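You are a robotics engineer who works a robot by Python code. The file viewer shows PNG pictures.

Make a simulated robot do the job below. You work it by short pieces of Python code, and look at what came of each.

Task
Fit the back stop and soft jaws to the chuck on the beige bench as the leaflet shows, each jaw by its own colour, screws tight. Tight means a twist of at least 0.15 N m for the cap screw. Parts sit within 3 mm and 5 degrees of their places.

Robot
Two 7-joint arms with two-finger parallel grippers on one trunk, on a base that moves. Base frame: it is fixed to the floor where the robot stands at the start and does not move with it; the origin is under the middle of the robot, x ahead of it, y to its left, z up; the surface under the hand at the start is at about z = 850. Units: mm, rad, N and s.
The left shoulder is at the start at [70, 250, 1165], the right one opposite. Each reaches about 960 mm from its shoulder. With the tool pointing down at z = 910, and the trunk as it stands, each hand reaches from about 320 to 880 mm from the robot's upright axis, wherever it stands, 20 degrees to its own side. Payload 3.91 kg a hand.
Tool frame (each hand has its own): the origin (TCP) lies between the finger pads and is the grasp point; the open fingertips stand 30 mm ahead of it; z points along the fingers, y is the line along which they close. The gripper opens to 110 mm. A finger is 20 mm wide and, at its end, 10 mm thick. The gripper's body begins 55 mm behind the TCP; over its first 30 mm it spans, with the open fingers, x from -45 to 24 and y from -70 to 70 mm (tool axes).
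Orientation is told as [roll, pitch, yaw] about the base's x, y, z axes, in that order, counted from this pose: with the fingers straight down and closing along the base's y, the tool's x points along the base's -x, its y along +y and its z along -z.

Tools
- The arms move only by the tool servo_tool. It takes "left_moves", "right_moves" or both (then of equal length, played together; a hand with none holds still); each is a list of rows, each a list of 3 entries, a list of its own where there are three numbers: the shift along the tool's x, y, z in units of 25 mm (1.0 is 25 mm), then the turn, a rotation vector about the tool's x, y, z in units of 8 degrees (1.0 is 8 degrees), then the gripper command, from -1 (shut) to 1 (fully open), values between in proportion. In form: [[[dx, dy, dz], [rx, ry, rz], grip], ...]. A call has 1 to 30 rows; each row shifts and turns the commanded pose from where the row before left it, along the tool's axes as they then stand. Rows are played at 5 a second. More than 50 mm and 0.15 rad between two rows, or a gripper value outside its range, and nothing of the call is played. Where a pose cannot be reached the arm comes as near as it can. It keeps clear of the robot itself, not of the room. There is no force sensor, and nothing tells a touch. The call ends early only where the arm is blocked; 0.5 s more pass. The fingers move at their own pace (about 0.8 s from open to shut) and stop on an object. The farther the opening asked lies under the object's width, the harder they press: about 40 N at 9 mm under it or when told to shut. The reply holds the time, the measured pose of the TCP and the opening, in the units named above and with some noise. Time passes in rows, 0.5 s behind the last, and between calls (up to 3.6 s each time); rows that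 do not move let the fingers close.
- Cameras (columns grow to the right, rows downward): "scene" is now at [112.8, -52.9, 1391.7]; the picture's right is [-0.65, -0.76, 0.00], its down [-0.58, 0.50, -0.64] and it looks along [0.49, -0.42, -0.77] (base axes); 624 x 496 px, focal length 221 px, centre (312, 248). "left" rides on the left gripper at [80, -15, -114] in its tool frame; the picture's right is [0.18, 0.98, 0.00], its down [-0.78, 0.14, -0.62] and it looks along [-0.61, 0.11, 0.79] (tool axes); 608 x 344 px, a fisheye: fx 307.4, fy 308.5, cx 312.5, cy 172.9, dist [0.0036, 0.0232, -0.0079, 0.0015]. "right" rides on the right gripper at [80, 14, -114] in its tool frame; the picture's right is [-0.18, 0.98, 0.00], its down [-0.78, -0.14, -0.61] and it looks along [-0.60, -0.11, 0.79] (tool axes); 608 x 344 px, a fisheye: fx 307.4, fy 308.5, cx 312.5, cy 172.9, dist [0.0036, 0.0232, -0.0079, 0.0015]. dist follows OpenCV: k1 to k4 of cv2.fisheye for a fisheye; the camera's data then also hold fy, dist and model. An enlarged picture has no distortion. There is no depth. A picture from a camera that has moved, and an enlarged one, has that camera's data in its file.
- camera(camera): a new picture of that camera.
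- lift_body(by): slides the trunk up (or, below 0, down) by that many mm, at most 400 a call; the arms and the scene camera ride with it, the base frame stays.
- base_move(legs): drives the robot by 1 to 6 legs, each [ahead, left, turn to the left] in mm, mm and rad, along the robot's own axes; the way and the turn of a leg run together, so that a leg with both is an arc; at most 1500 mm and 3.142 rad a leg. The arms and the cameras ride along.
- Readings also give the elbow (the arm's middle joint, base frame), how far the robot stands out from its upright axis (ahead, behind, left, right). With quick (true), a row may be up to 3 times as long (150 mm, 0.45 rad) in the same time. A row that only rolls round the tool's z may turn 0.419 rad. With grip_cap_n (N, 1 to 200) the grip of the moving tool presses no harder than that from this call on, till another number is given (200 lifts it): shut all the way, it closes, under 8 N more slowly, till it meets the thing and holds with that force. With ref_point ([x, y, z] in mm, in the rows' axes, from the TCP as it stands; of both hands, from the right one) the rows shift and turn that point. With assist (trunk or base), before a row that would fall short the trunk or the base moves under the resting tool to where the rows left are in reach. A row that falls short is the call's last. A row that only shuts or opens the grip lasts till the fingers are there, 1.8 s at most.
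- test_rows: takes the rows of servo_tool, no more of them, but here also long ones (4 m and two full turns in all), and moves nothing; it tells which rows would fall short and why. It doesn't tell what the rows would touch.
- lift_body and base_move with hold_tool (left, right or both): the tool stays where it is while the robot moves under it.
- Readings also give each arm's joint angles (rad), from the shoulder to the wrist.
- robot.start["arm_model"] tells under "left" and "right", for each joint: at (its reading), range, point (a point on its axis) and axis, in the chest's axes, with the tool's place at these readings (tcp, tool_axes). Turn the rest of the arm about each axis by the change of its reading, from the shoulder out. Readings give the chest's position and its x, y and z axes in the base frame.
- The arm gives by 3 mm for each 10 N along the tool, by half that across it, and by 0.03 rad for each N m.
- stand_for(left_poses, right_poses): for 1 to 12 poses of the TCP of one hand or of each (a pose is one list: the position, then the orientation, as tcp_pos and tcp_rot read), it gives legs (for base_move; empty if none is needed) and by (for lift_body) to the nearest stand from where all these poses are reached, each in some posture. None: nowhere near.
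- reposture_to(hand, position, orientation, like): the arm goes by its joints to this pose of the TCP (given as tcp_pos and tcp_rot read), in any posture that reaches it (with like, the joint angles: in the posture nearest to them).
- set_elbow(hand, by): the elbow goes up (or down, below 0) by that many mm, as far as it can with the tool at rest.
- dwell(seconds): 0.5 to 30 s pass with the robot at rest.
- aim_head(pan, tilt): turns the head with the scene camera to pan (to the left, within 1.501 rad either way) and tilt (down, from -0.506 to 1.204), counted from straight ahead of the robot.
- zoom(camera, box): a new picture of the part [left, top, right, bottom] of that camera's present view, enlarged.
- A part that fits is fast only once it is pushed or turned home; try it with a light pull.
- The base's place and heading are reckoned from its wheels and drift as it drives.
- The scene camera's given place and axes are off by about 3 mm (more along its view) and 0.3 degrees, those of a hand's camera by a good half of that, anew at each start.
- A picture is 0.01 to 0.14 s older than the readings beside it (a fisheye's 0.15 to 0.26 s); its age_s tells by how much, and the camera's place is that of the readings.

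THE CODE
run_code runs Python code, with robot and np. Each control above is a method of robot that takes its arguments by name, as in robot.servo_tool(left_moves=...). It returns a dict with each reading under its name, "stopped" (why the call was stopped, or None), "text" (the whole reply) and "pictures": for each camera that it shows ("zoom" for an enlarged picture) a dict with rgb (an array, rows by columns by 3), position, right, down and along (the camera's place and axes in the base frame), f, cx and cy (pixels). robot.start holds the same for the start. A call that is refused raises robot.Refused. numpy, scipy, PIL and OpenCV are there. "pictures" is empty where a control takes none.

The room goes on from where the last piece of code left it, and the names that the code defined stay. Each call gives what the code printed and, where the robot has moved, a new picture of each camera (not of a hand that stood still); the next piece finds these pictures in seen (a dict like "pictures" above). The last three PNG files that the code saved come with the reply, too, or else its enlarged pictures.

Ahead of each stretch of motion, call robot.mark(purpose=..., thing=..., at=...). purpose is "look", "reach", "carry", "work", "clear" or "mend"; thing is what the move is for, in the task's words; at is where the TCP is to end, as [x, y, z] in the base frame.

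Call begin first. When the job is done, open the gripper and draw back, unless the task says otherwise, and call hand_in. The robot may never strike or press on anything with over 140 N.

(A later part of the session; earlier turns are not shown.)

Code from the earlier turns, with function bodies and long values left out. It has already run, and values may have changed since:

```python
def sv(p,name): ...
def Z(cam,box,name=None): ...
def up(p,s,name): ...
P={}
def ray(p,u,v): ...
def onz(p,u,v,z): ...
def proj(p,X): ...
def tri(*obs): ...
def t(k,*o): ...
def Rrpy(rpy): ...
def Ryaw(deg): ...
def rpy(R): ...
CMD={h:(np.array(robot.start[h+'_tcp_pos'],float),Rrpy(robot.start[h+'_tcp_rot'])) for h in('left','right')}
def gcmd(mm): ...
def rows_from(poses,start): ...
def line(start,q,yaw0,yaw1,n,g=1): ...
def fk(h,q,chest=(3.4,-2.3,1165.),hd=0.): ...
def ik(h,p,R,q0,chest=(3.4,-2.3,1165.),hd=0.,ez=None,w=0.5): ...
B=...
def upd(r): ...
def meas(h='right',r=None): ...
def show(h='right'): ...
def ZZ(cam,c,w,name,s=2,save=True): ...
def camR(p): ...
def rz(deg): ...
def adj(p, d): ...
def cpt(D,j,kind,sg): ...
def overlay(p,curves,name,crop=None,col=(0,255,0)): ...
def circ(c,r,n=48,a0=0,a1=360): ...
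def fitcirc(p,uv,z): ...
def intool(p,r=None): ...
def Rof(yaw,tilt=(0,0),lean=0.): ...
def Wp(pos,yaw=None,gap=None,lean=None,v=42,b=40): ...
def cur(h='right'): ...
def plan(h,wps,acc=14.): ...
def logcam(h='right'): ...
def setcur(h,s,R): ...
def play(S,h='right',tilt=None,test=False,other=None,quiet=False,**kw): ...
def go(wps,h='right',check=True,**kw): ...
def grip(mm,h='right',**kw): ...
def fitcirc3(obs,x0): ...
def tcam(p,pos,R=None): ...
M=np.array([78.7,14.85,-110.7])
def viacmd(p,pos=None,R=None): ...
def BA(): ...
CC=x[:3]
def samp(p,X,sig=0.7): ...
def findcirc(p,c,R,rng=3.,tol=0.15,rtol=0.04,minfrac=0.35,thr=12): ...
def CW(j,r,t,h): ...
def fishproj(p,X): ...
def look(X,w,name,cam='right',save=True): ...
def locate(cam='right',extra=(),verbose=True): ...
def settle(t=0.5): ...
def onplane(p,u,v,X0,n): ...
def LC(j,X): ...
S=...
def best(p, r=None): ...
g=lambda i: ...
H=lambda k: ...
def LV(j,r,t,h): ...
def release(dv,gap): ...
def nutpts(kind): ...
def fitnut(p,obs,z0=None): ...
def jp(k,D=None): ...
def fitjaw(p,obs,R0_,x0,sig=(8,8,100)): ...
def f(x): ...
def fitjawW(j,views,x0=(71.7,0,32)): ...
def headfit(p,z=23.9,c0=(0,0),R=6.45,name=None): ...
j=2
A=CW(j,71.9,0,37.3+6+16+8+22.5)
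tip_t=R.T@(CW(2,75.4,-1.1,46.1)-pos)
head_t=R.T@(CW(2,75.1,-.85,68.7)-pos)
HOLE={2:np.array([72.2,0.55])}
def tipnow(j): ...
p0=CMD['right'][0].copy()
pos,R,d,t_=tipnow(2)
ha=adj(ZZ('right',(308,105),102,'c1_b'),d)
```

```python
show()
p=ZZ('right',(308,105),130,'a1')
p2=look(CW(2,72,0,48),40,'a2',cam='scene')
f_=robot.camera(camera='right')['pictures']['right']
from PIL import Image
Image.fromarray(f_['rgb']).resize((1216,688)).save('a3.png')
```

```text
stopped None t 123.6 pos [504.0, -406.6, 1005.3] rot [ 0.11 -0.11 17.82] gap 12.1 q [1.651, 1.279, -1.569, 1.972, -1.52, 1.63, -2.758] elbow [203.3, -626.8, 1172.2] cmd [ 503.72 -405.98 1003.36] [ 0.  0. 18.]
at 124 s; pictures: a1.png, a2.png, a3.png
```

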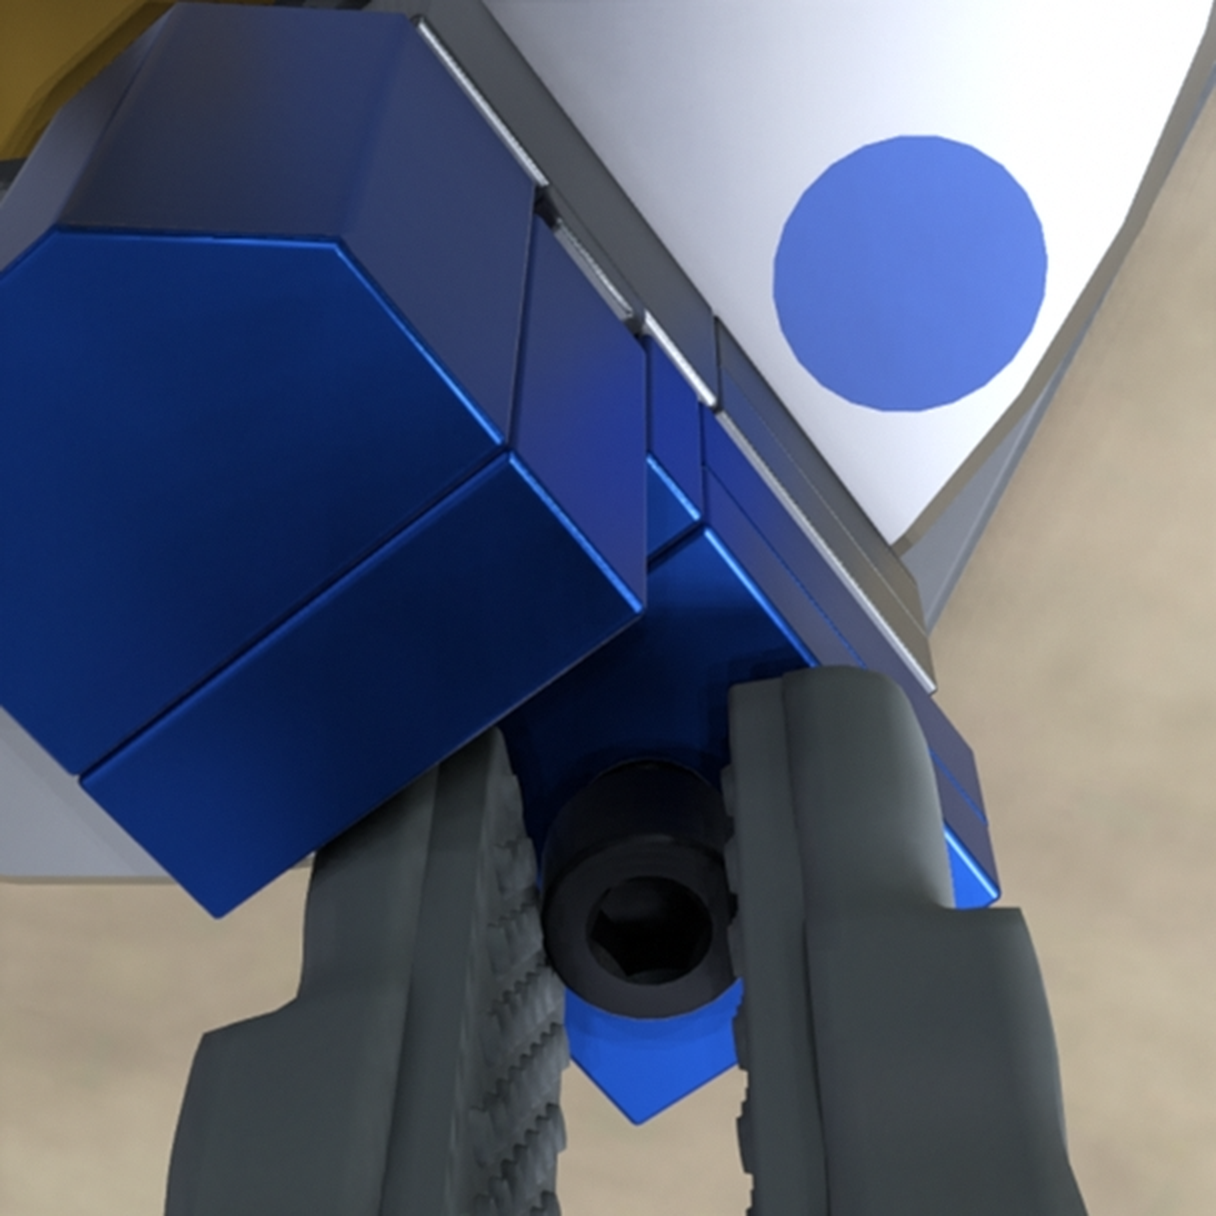

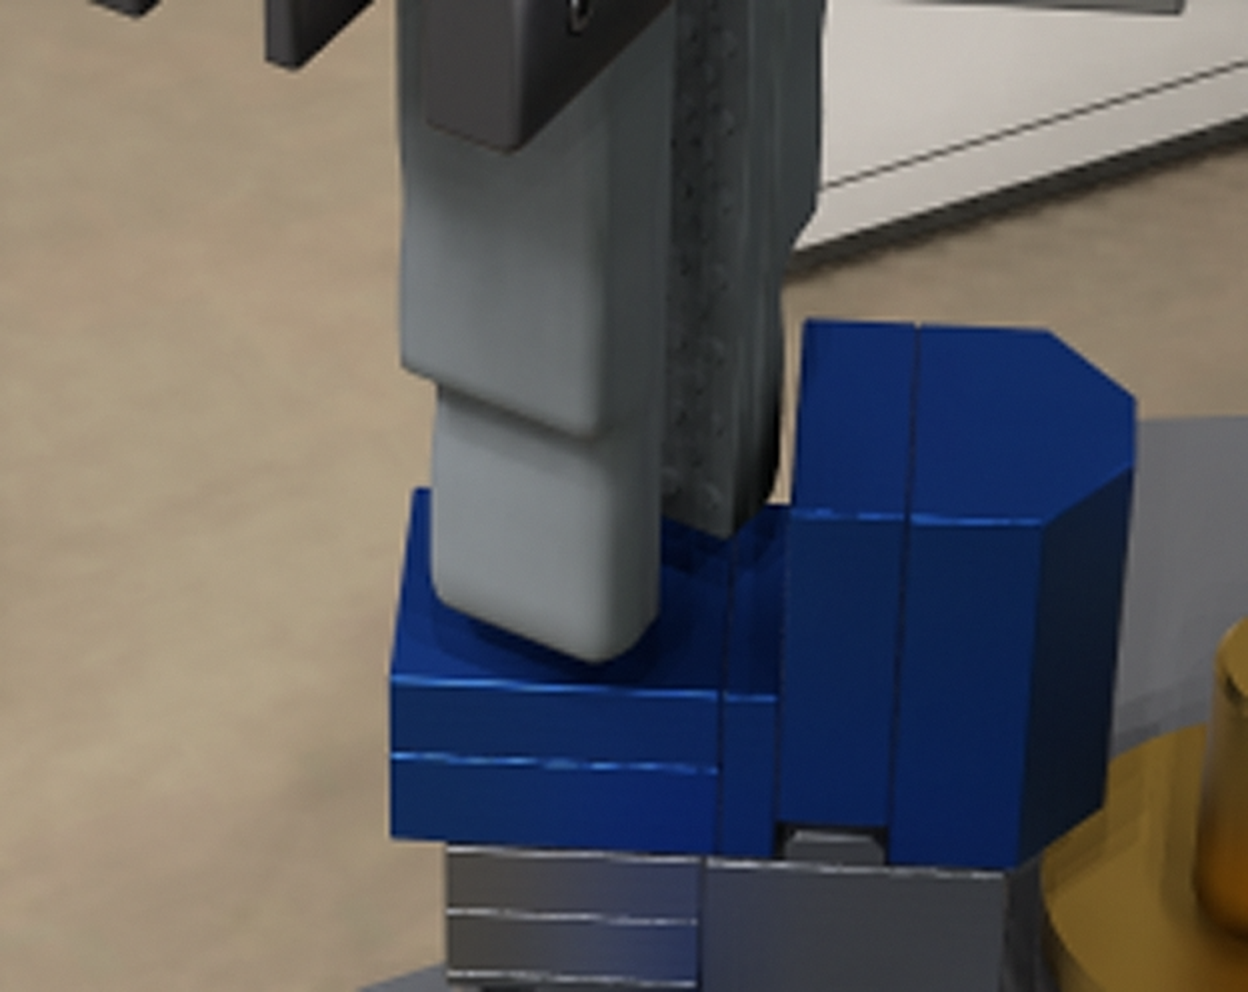

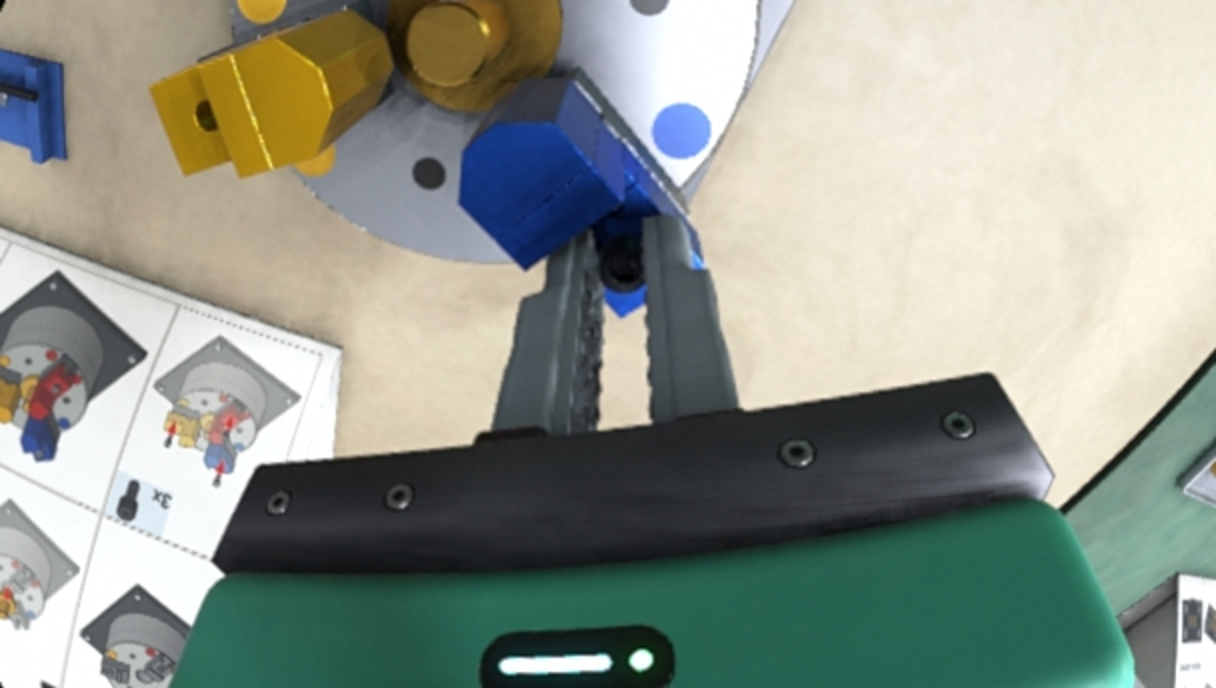

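```python
pos,R,d,t_=tipnow(2)
print(pos-CMD['right'][0])
tgt=CMD['right'][0]+LV(2,1.75,-0.85,0.8)
robot.mark(purpose='work',thing='cap screw',at=[float(x) for x in tgt])
s=cur(); s1=s.copy(); s1[2]+=0.8; s1[4]=16.5
s2=s1.copy(); s2[:3]=(s1[:3]+tgt)/2; s3=s1.copy(); s3[:3]=tgt
play([s1,s1,s2,s3])
settle()
pos,R,d=locate(); print(LC(2,pos))
p=ZZ('right',(308,108),102,'a1')
hz=LC(2,pos)[2]-50.2
print(hz,headfit(p,z=hz,name='a1o.png'))
p2=look(CW(2,72,0,48),40,'a2',cam='scene')
```

```text
tcp [70.29  1.49 74.23] tip [72.38  0.3  27.65] hole [72.2   0.55]
[-0.11  0.09  3.83]
stopped None t 125.0 pos [506.3, -407.8, 1005.1] rot [ 0.23 -0.06 17.82] gap 15.9 q [1.648, 1.272, -1.569, 1.965, -1.52, 1.628, -2.758] elbow [205.6, -628.4, 1171.4] cmd [ 505.56 -405.35 1004.16] [ 0.  0. 18.]
cam in read [  78.23   15.55 -112.52] in cmd [  78.35   12.78 -113.44] rot [-480.89 -576.16 1678.99]
dots [(1, np.float64(1.0)), (5, np.float64(0.52)), (6, np.float64(0.86)), (7, np.float64(1.0))] res 1.0 d [-0.02  1.58 -0.69  0.55 -0.95 -0.71]
true tcp [ 506.25 -405.39 1006.12] minus cmd [ 0.69 -0.05  1.96] minus read [0.15 2.41 1.02] rot err mrad [ 4.88  1.85 -3.87]
[72.5  -0.02 73.16]
22.956032833952392 (array([ 0.44, -0.17, 22.96]), np.float64(6.35613012186821), np.float64(0.8444444444444444))
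at 126 s; pictures: scene, right, a1.png, a1o.png, a2.png
```

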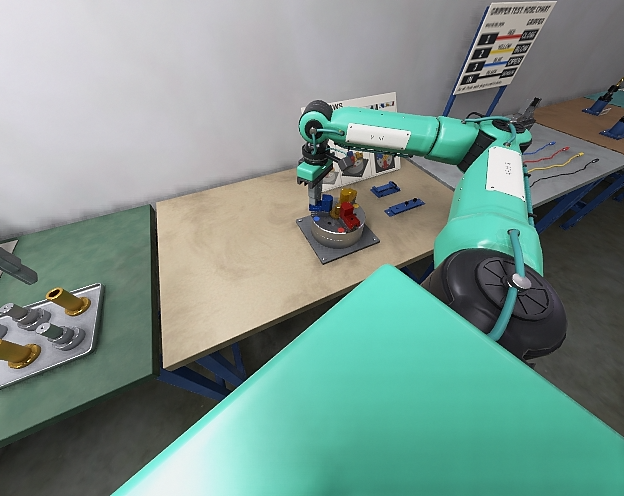

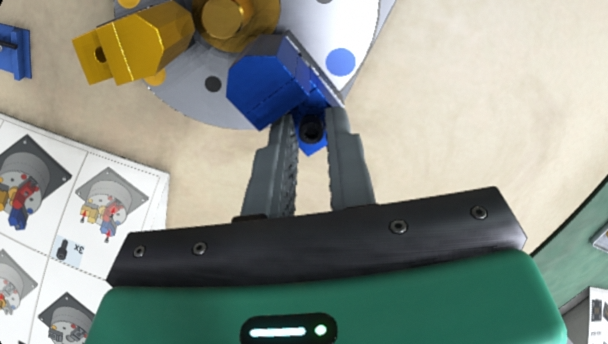

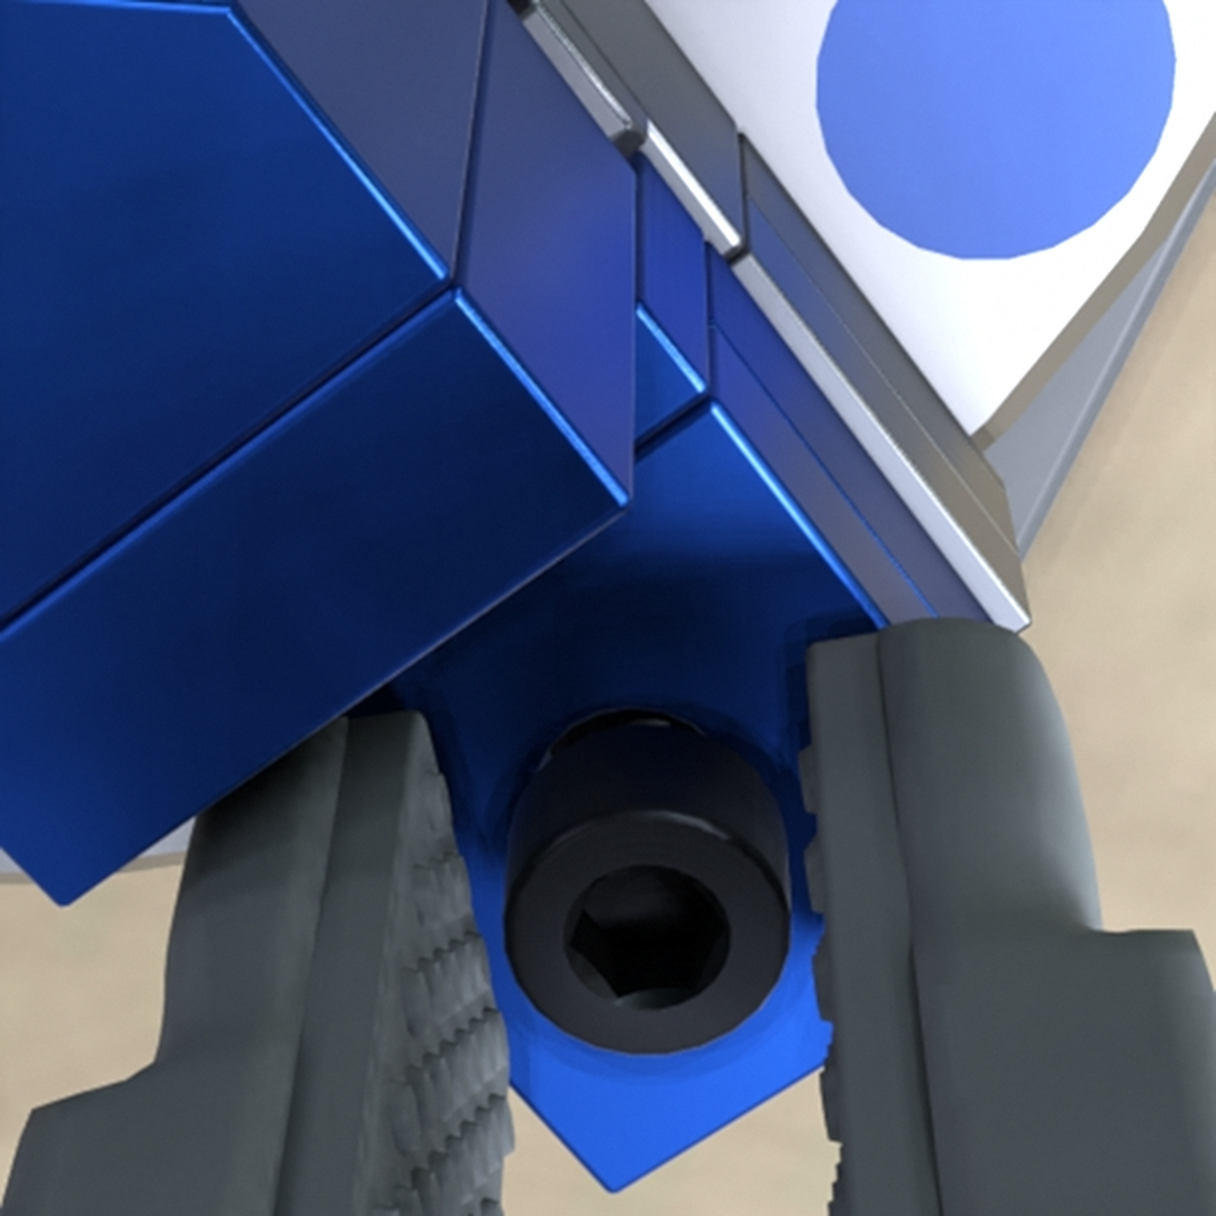

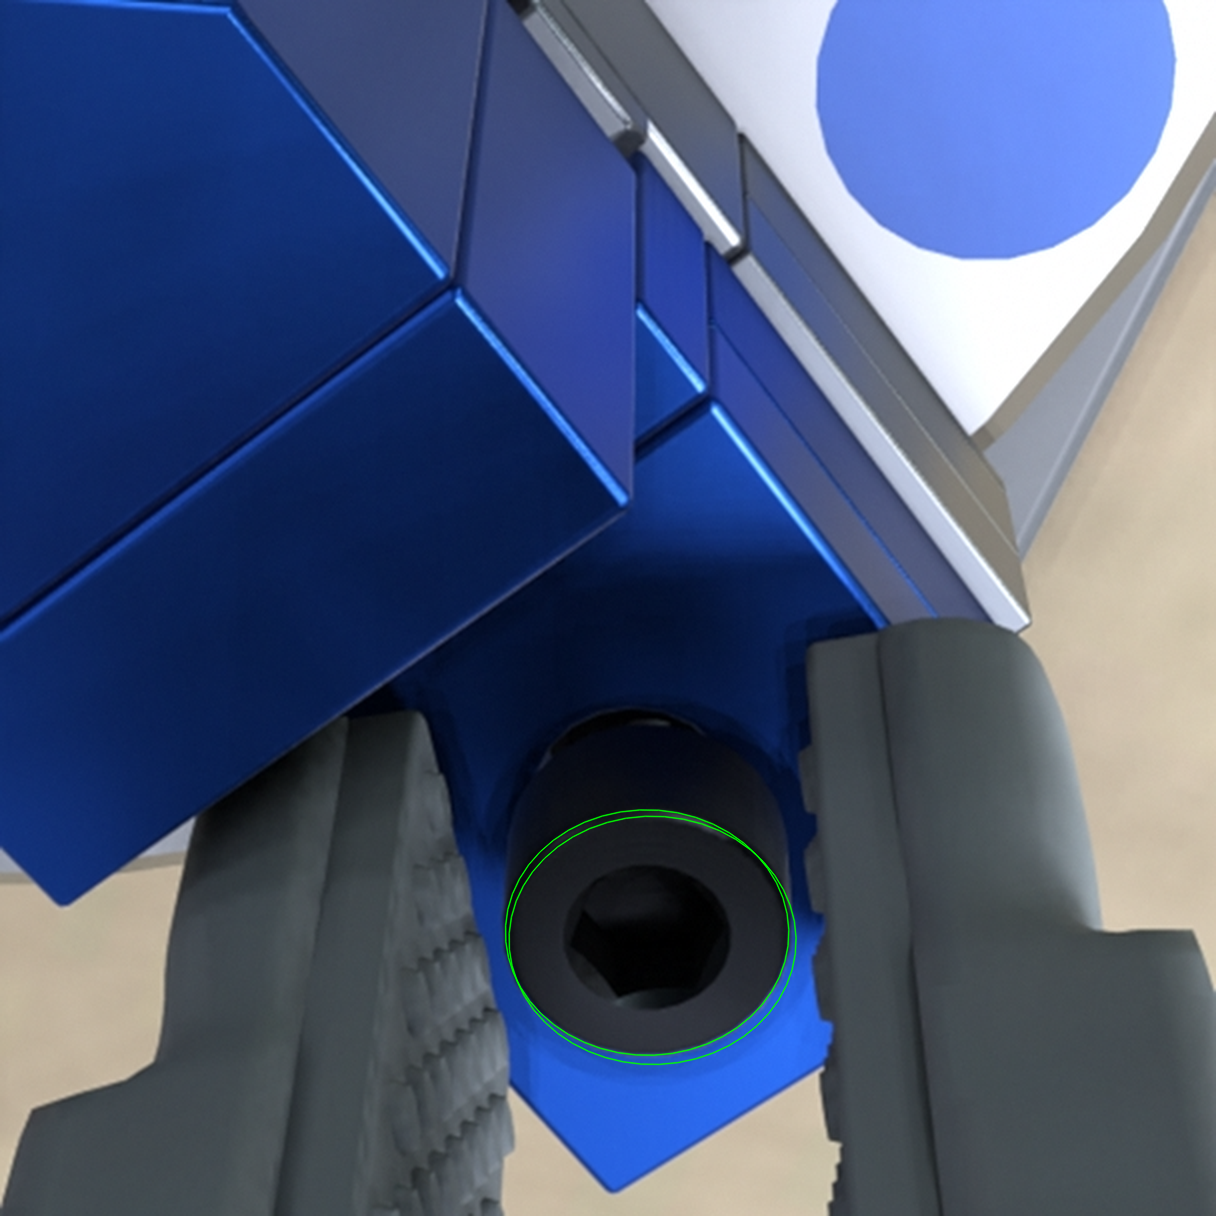

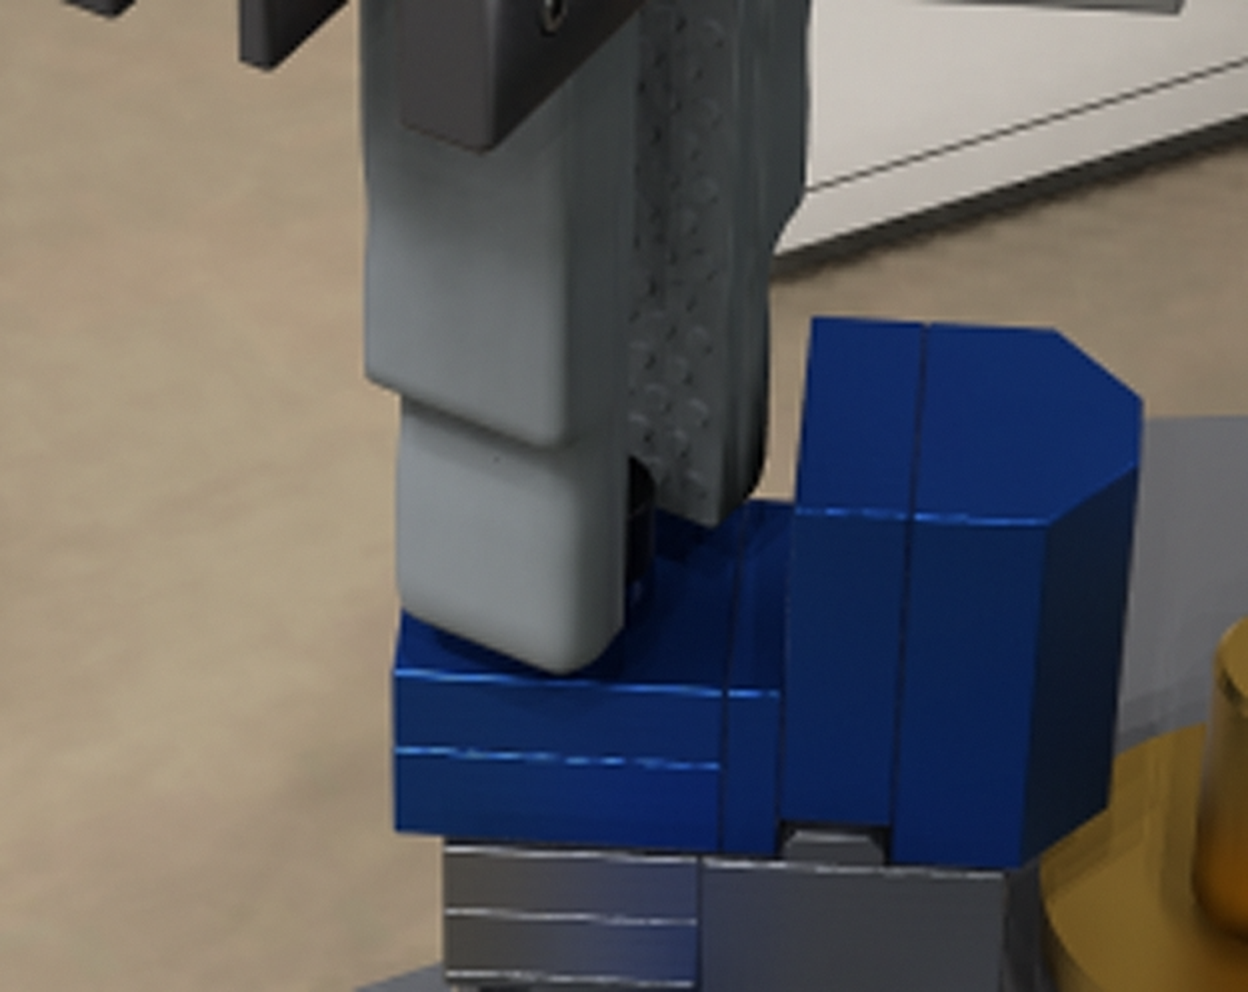

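```python
p=P['a1']; q=tcam(p,M)
A=onz(q,(628,500),13.86); B=onz(q,(65,905),13.86); u=(B-A)/np.linalg.norm(B-A); print(A,B,'step dist',np.cross(A,u)[2],'len',np.linalg.norm(B-A))
def ramp(total,vmax,acc):
    # smooth cumulative profile
    n=1
    while True:
        v=np.minimum(np.minimum(np.arange(1,n+1),np.arange(n,0,-1))*acc,vmax)
        if v.sum()>=abs(total): break
        n+=1
    return np.cumsum(v)/v.sum()
def rollS(s0,yaw1,dz=0.,vmax=8.,acc=3.):
    S=[]
    for u in ramp(yaw1-s0[3],vmax,acc):
        s=s0.copy(); s[3]=s0[3]+(yaw1-s0[3])*u; s[2]+=dz*u; S.append(s)
    return S
s=cur(); s[4]=0
s1=s.copy(); s1[2]-=1.2
S=[s,s1]+rollS(s1,-112,dz=-0.8)
print(play(S,test=True))
play(S)
settle()
pos,R,d=locate(); print(LC(2,pos))
p=ZZ('right',(308,108),102,'a1')
print(headfit(p,z=22.96))
p2=look(CW(2,72,0,48),40,'a2',cam='scene')
```

```text
Traceback (most recent call last):
  File "code91", line 2, in <module>
    A=onz(q,(628,500),13.86); B=onz(q,(65,905),13.86); u=(B-A)/np.linalg.norm(B-A); print(A,B,'step dist',np.cross(A,u)[2],'len',np.linalg.norm(B-A))
TypeError: onz() missing 1 required positional argument: 'z'
at 126 s; pictures: none, as the robot has not moved
```

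```python
p=P['a1']; q=tcam(p,M)
A=onz(q,628,500,13.86); B=onz(q,65,905,13.86); u=(B-A)/np.linalg.norm(B-A); print(A,B,'step dist',np.cross(A,u)[2],'len',np.linalg.norm(B-A))
```

```text
[24.86  3.65 13.86] [ 11.5  -22.67  13.86] step dist -20.512565759170084 len 29.511488988401013
at 126 s; pictures: none, as the robot has not moved
```

```python
def ramp(total,vmax,acc):
    n=1
    while True:
        v=np.minimum(np.minimum(np.arange(1,n+1),np.arange(n,0,-1))*acc,vmax)
        if v.sum()>=abs(total): break
        n+=1
    return np.cumsum(v)/v.sum()
def rollS(s0,yaw1,dz=0.,vmax=8.,acc=3.):
    S=[]
    for u in ramp(yaw1-s0[3],vmax,acc):
        s=s0.copy(); s[3]=s0[3]+(yaw1-s0[3])*u; s[2]+=dz*u; S.append(s)
    return S
P['b0']=P['a1']; P['s0']=P['a2']
s=cur(); s[4]=0
s1=s.copy(); s1[2]-=1.2
S=[s,s1]+rollS(s1,-112,dz=-0.8)
assert play(S,test=True)
play(S)
settle()
pos,R,d=locate(); print(LC(2,pos))
p=ZZ('right',(308,108),102,'a1')
print(headfit(p,z=22.96))
p2=look(CW(2,72,0,48),40,'a2',cam='scene')
```

```text
20 rows every row is in reach
stopped None t 130.1 pos [504.9, -406.0, 1005.4] rot [   0.46   -0.06 -112.01] gap 12.3 q [1.623, 1.274, -1.546, 1.972, -1.538, 1.628, -0.489] elbow [205.6, -628.4, 1171.4] cmd [ 505.56 -405.35 1002.16] [   0.    0. -112.]
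cam in read [  80.8    16.4  -111.75] in cmd [  80.05   15.16 -115.04] rot [-482.19 -579.13 1677.95]
dots [(2, np.float64(1.0)), (4, np.float64(1.0)), (7, np.float64(1.0)), (8, np.float64(0.63))] res 0.7 d [-0.78 -0.44 -0.06 -0.01 -0.28 -0.55]
true tcp [ 505.89 -405.1  1005.29] minus cmd [0.33 0.24 3.12] minus read [ 0.89  1.1  -0.01] rot err mrad [-0.52 -4.32 -2.32]
[72.46  0.44 72.32]
(array([ 0.41, -0.19, 22.96]), np.float64(6.251822380491679), np.float64(0.4888888888888889))
at 131 s; pictures: scene, right, a1.png, a2.png
```

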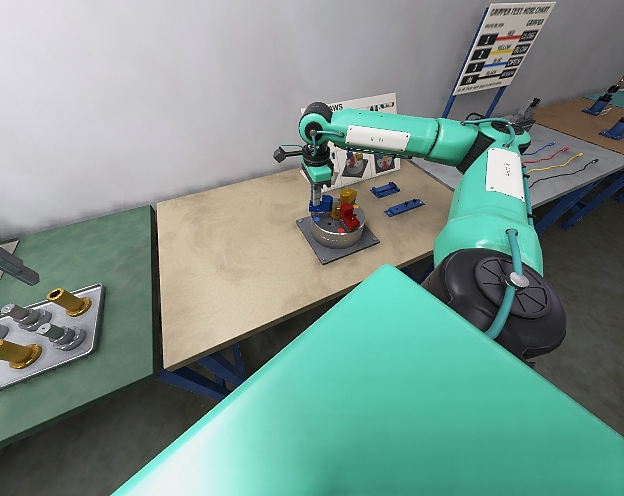

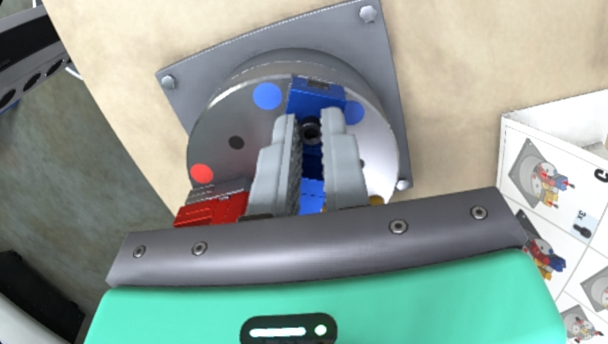

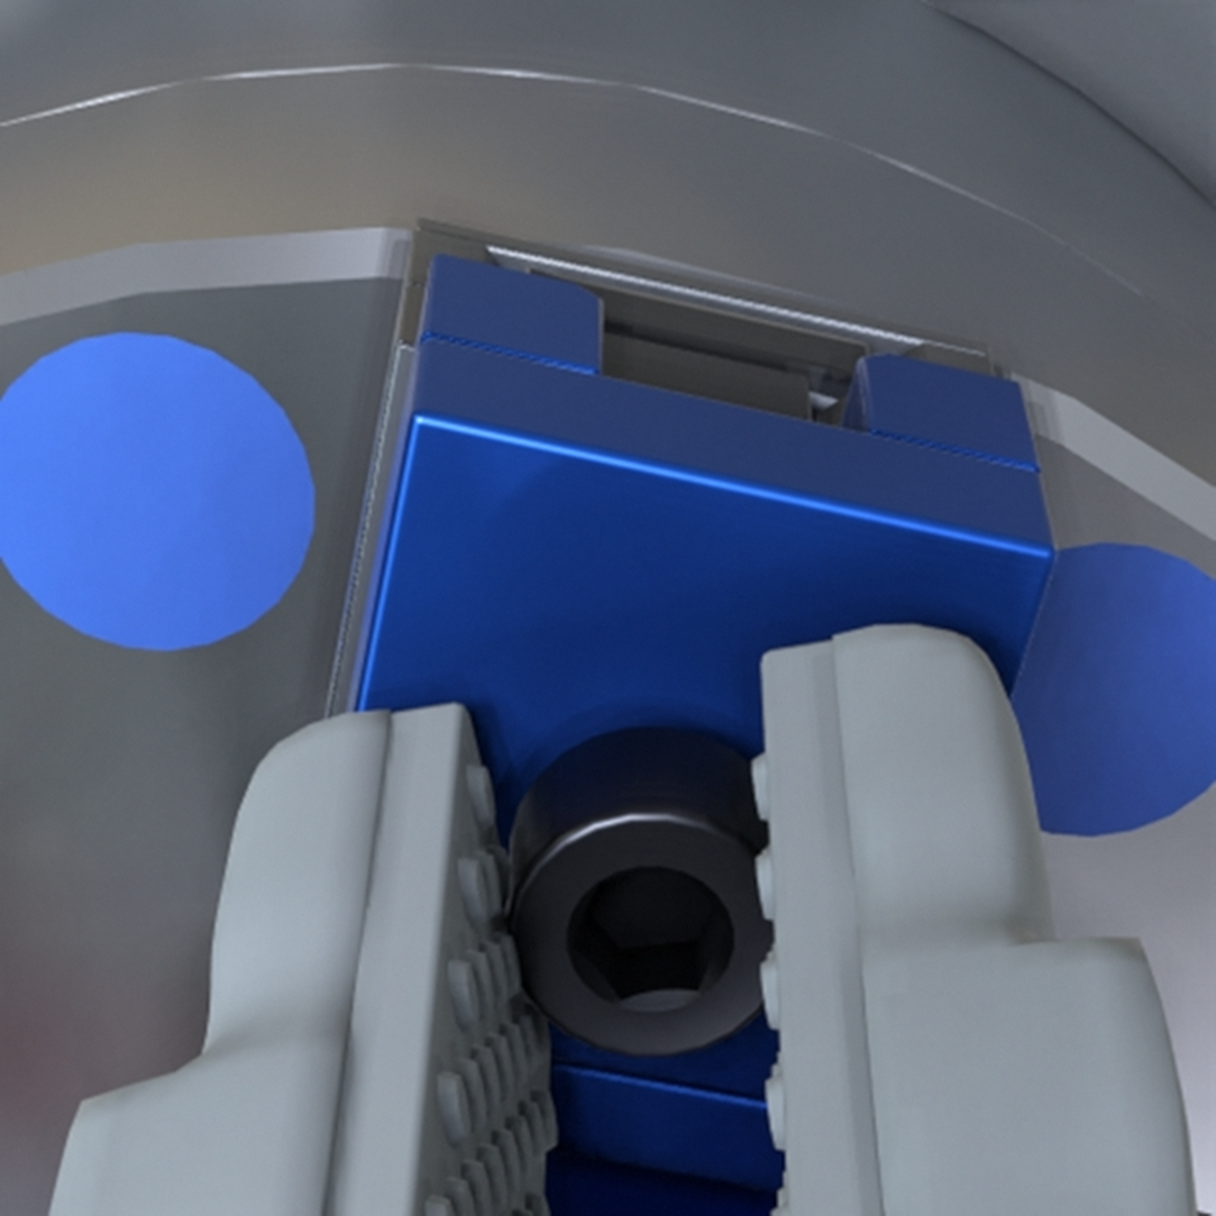

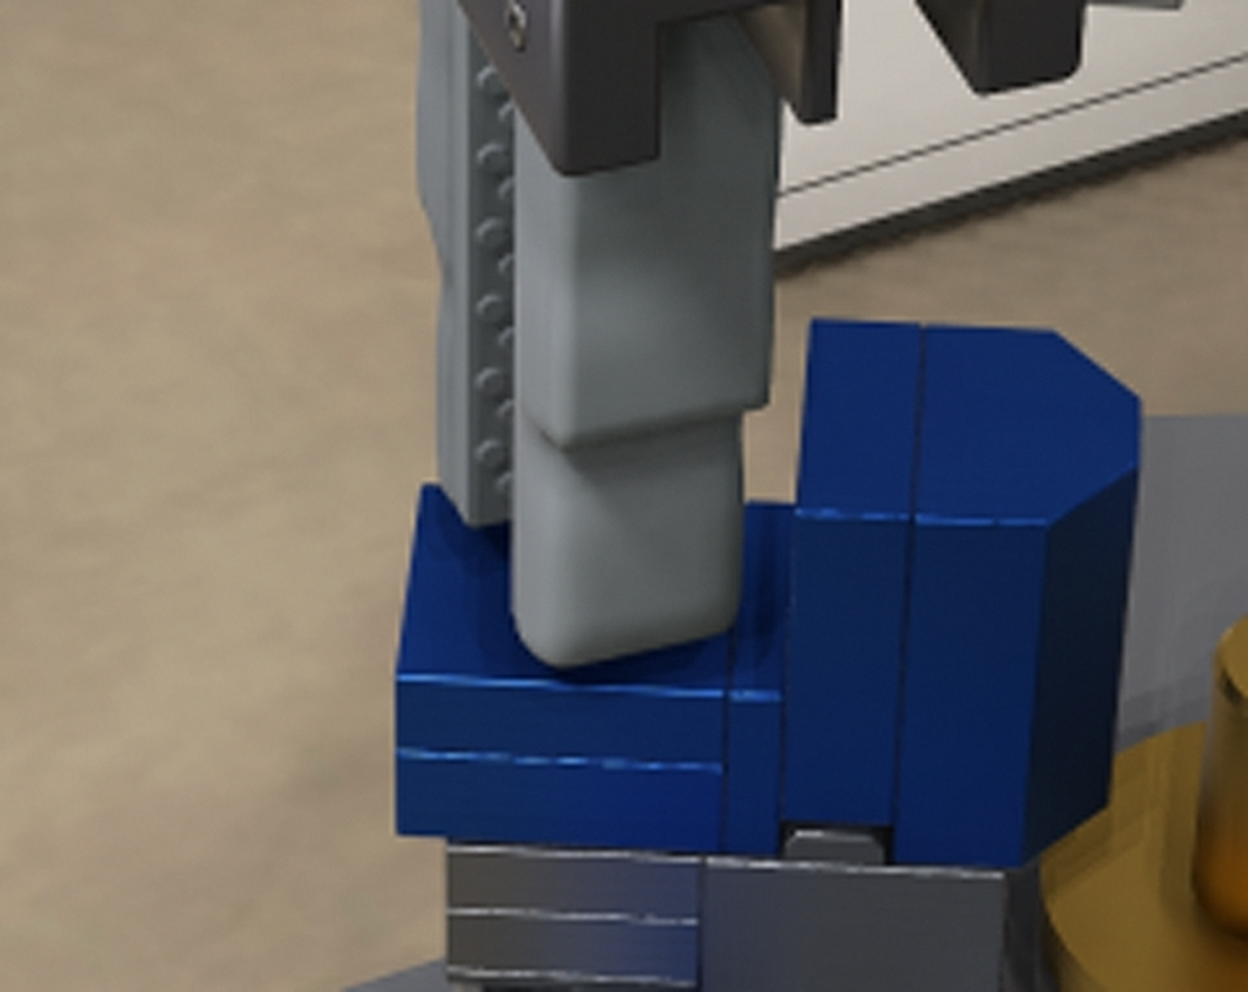

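```python
P['b1']=P['a1']; P['s1']=P['a2']
S=rollS(cur(),-303,dz=-0.9)
assert play(S,test=True)
play(S)
settle()
pos,R,d=locate(); print(LC(2,pos))
p=ZZ('right',(308,108),102,'a1')
print(headfit(p,z=22.96))
p2=look(CW(2,72,0,48),40,'a2',cam='scene')
```

```text
26 rows every row is in reach
stopped None t 136.0 pos [505.3, -405.6, 1002.7] rot [-0.23  0.23 56.84] gap 12.3 q [1.621, 1.272, -1.555, 1.97, -1.539, 1.623, 2.85] elbow [208.8, -624.9, 1178.1] cmd [ 505.56 -405.35 1001.26] [ 0.  0. 57.]
cam in read [  78.84   14.03 -112.84] in cmd [  78.7    14.78 -114.54] rot [-482.47 -577.98 1678.97]
dots [(1, np.float64(1.0)), (2, np.float64(1.0)), (7, np.float64(0.7)), (8, np.float64(0.74))] res 0.8 d [-0.24  1.05  0.09  0.01  0.91 -0.74]
true tcp [ 505.56 -405.19 1004.94] minus cmd [-0.    0.16  3.68] minus read [0.26 0.41 2.24] rot err mrad [-5.51  0.58 -4.18]
[72.16  0.61 71.98]
(array([-0.06, -0.05, 22.96]), np.float64(6.1996631031830916), np.float64(0.5))
at 137 s; pictures: scene, right, a1.png, a2.png
```

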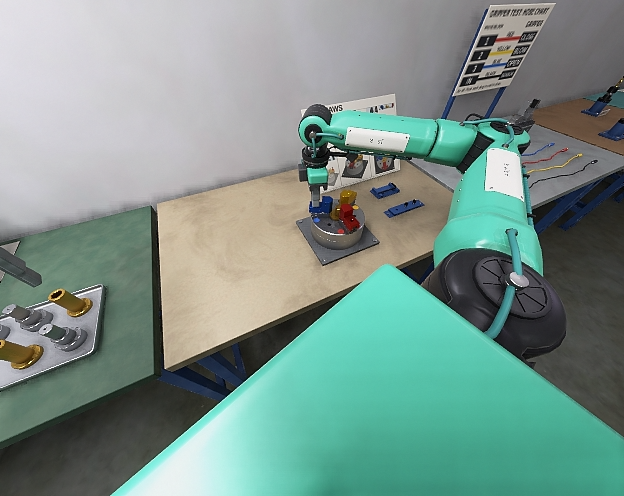

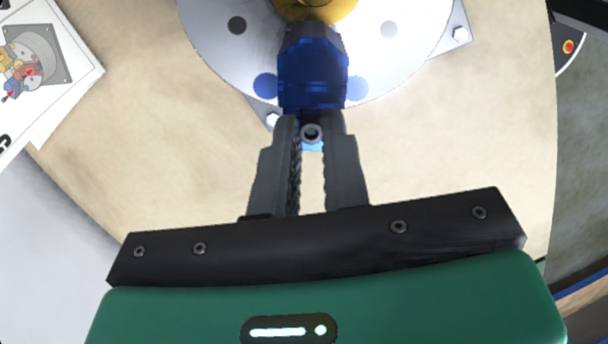

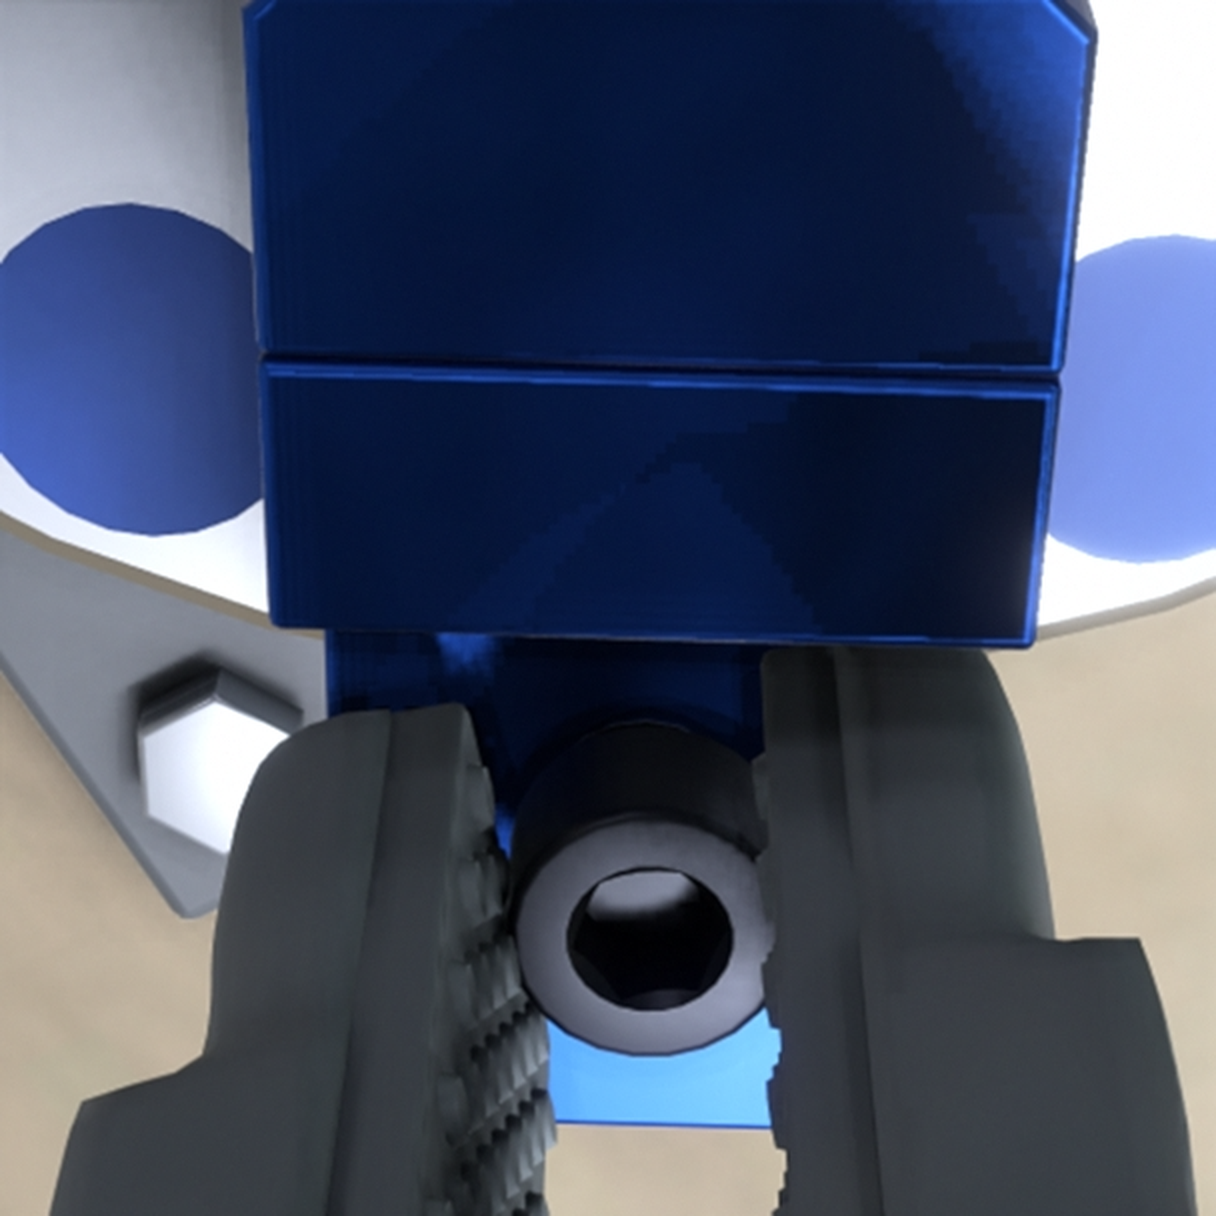

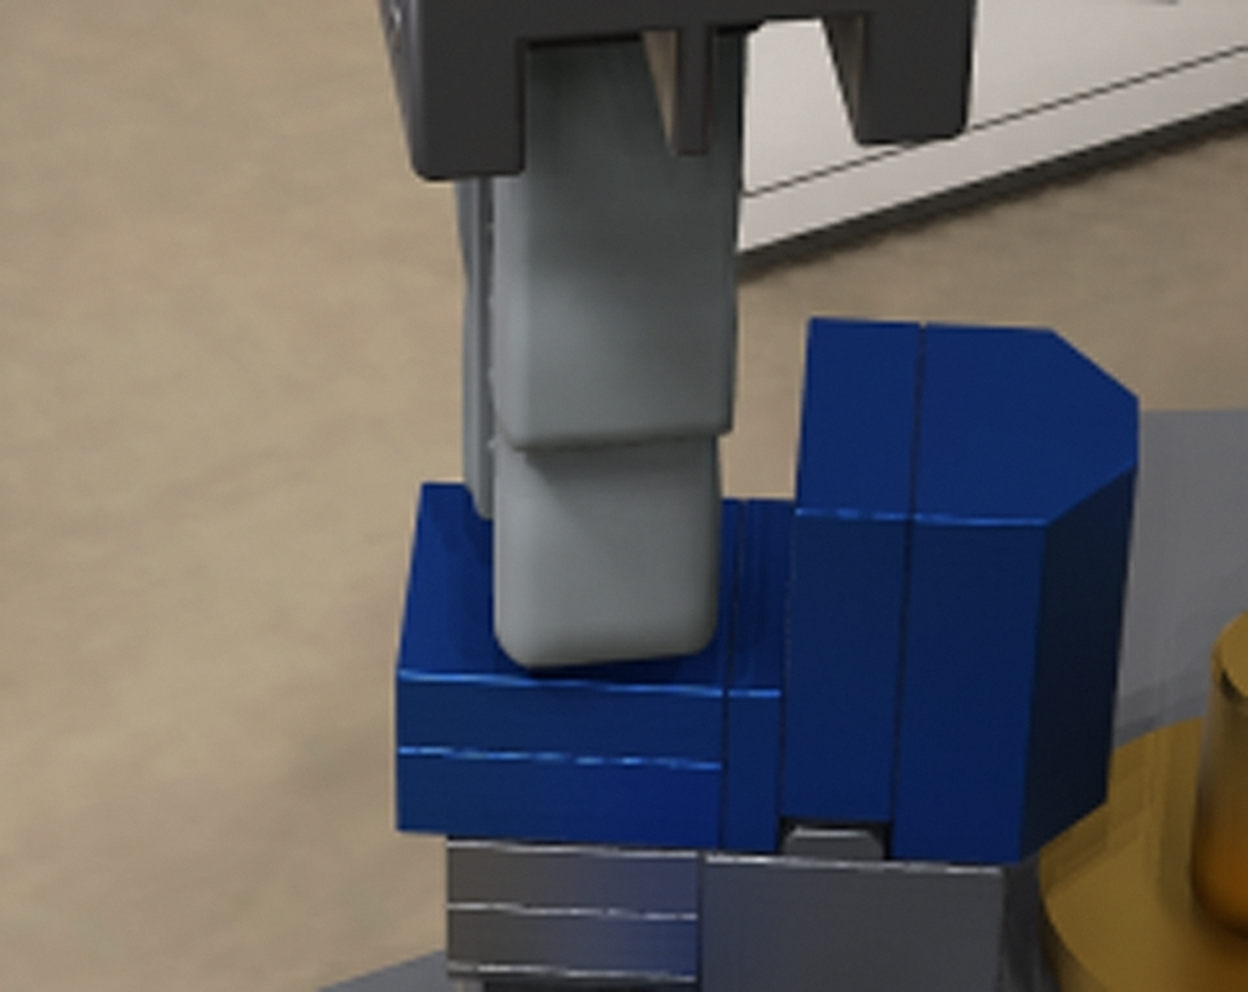

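```python
def backS(yaw1,xy,zg,gap=18.,ztop=None,pre=16.,post=13.,relax=2.0):
    ztop=CC[2]+92.5 if ztop is None else ztop
    s=cur(); S=[]
    a=s.copy(); a[2]+=relax; a[4]=gap; S+=[a.copy(),a.copy()]
    for u,w in zip((.2,.62,1.),(0.1,0.5,1.)):
        b=a.copy(); b[2]=a[2]+(ztop-a[2])*u; b[:2]=a[:2]+(np.array(xy)-a[:2])*u; b[3]=a[3]+pre*w; S.append(b)
    tot=yaw1-post-b[3]; v=[14.,20.]; e=[18.,12.]; rest=tot-sum(v)-sum(e); n=int(np.ceil(rest/22.5)); y=b[3]
    for dv in v+[rest/n]*n+e:
        y+=dv; c=b.copy(); c[3]=y; S.append(c)
    for u,w in zip((.1,.4,.75,.94,1.),(.6,.92,1,1,1)):
        e_=c.copy(); e_[2]=ztop+(zg-ztop)*u; e_[3]=c[3]+post*w; S.append(e_)
    return S
def strokeS(yaw1,dz=-1.0,vmax=16.):
    s=cur(); s[4]=0; S=[s.copy()]
    for dy,u in ((-3,.35),(-8,.8),(-8.3,1.)):
        a=S[-1].copy(); a[3]+=dy; a[2]=s[2]+dz*u; S.append(a)
    tot=a[3]-yaw1; v=[12.]; e=[11.,7.,3.]; rest=tot-sum(v)-sum(e); n=int(np.ceil(rest/vmax))
    for dv in v+[rest/n]*n+e:
        a=a.copy(); a[3]-=dv; S.append(a)
    return S
def check(j,name,htop,scene=True):
    pos,R,d=locate(verbose=False); l=LC(j,pos); p=ZZ('right',(308,108),102,name)
    o=headfit(p,z=l[2]-htop)
    print('tcp local',l,'true-cmd',pos-CMD['right'][0],'head in tool',o)
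    if o: print('head local',LC(j,pos+R@o[0]))
    if scene: look(CW(j,72,0,48),40,name+'s',cam='scene')
    return pos,R,o
S=backS(26,CMD['right'][0][:2],1002.9)
print(np.round(np.array(S)[:,2:5],1).tolist())
assert play(S,test=True)
play(S); settle()
check(2,'c0',49.05)
```

```text
[[1003.3, -303.0, 18.0], [1003.3, -303.0, 18.0], [1007.7, -301.4, 18.0], [1017.0, -295.0, 18.0], [1025.5, -287.0, 18.0], [1025.5, -273.0, 18.0], [1025.5, -253.0, 18.0], [1025.5, -231.5, 18.0], [1025.5, -210.1, 18.0], [1025.5, -188.6, 18.0], [1025.5, -167.2, 18.0], [1025.5, -145.7, 18.0], [1025.5, -124.3, 18.0], [1025.5, -102.8, 18.0], [1025.5, -81.4, 18.0], [1025.5, -59.9, 18.0], [1025.5, -38.5, 18.0], [1025.5, -17.0, 18.0], [1025.5, 1.0, 18.0], [1025.5, 13.0, 18.0], [1023.2, 20.8, 18.0], [1016.4, 25.0, 18.0], [1008.5, 26.0, 18.0], [1004.3, 26.0, 18.0], [1002.9, 26.0, 18.0]]
25 rows every row is in reach
stopped None t 141.8 pos [506.3, -405.8, 1004.1] rot [ 0.11 -0.17 25.73] gap 17.9 q [1.581, 1.274, -1.497, 1.967, -1.536, 1.642, -2.896] elbow [207.3, -626.5, 1169.3] cmd [ 505.56 -405.35 1002.9 ] [ 0.  0. 26.]
cam in read [  79.24   13.37 -113.31] in cmd [  79.05   12.79 -114.3 ] rot [-480.57 -575.23 1677.76]
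tcp local [72.1   0.45 72.6 ] true-cmd [ 0.07 -0.    2.67] head in tool (array([ 0.34, -0.43, 23.55]), np.float64(6.350698918274618), np.float64(0.7777777777777778))
head local [71.67  0.25 49.05]
at 142 s; pictures: scene, right, c0.png, c0s.png
```

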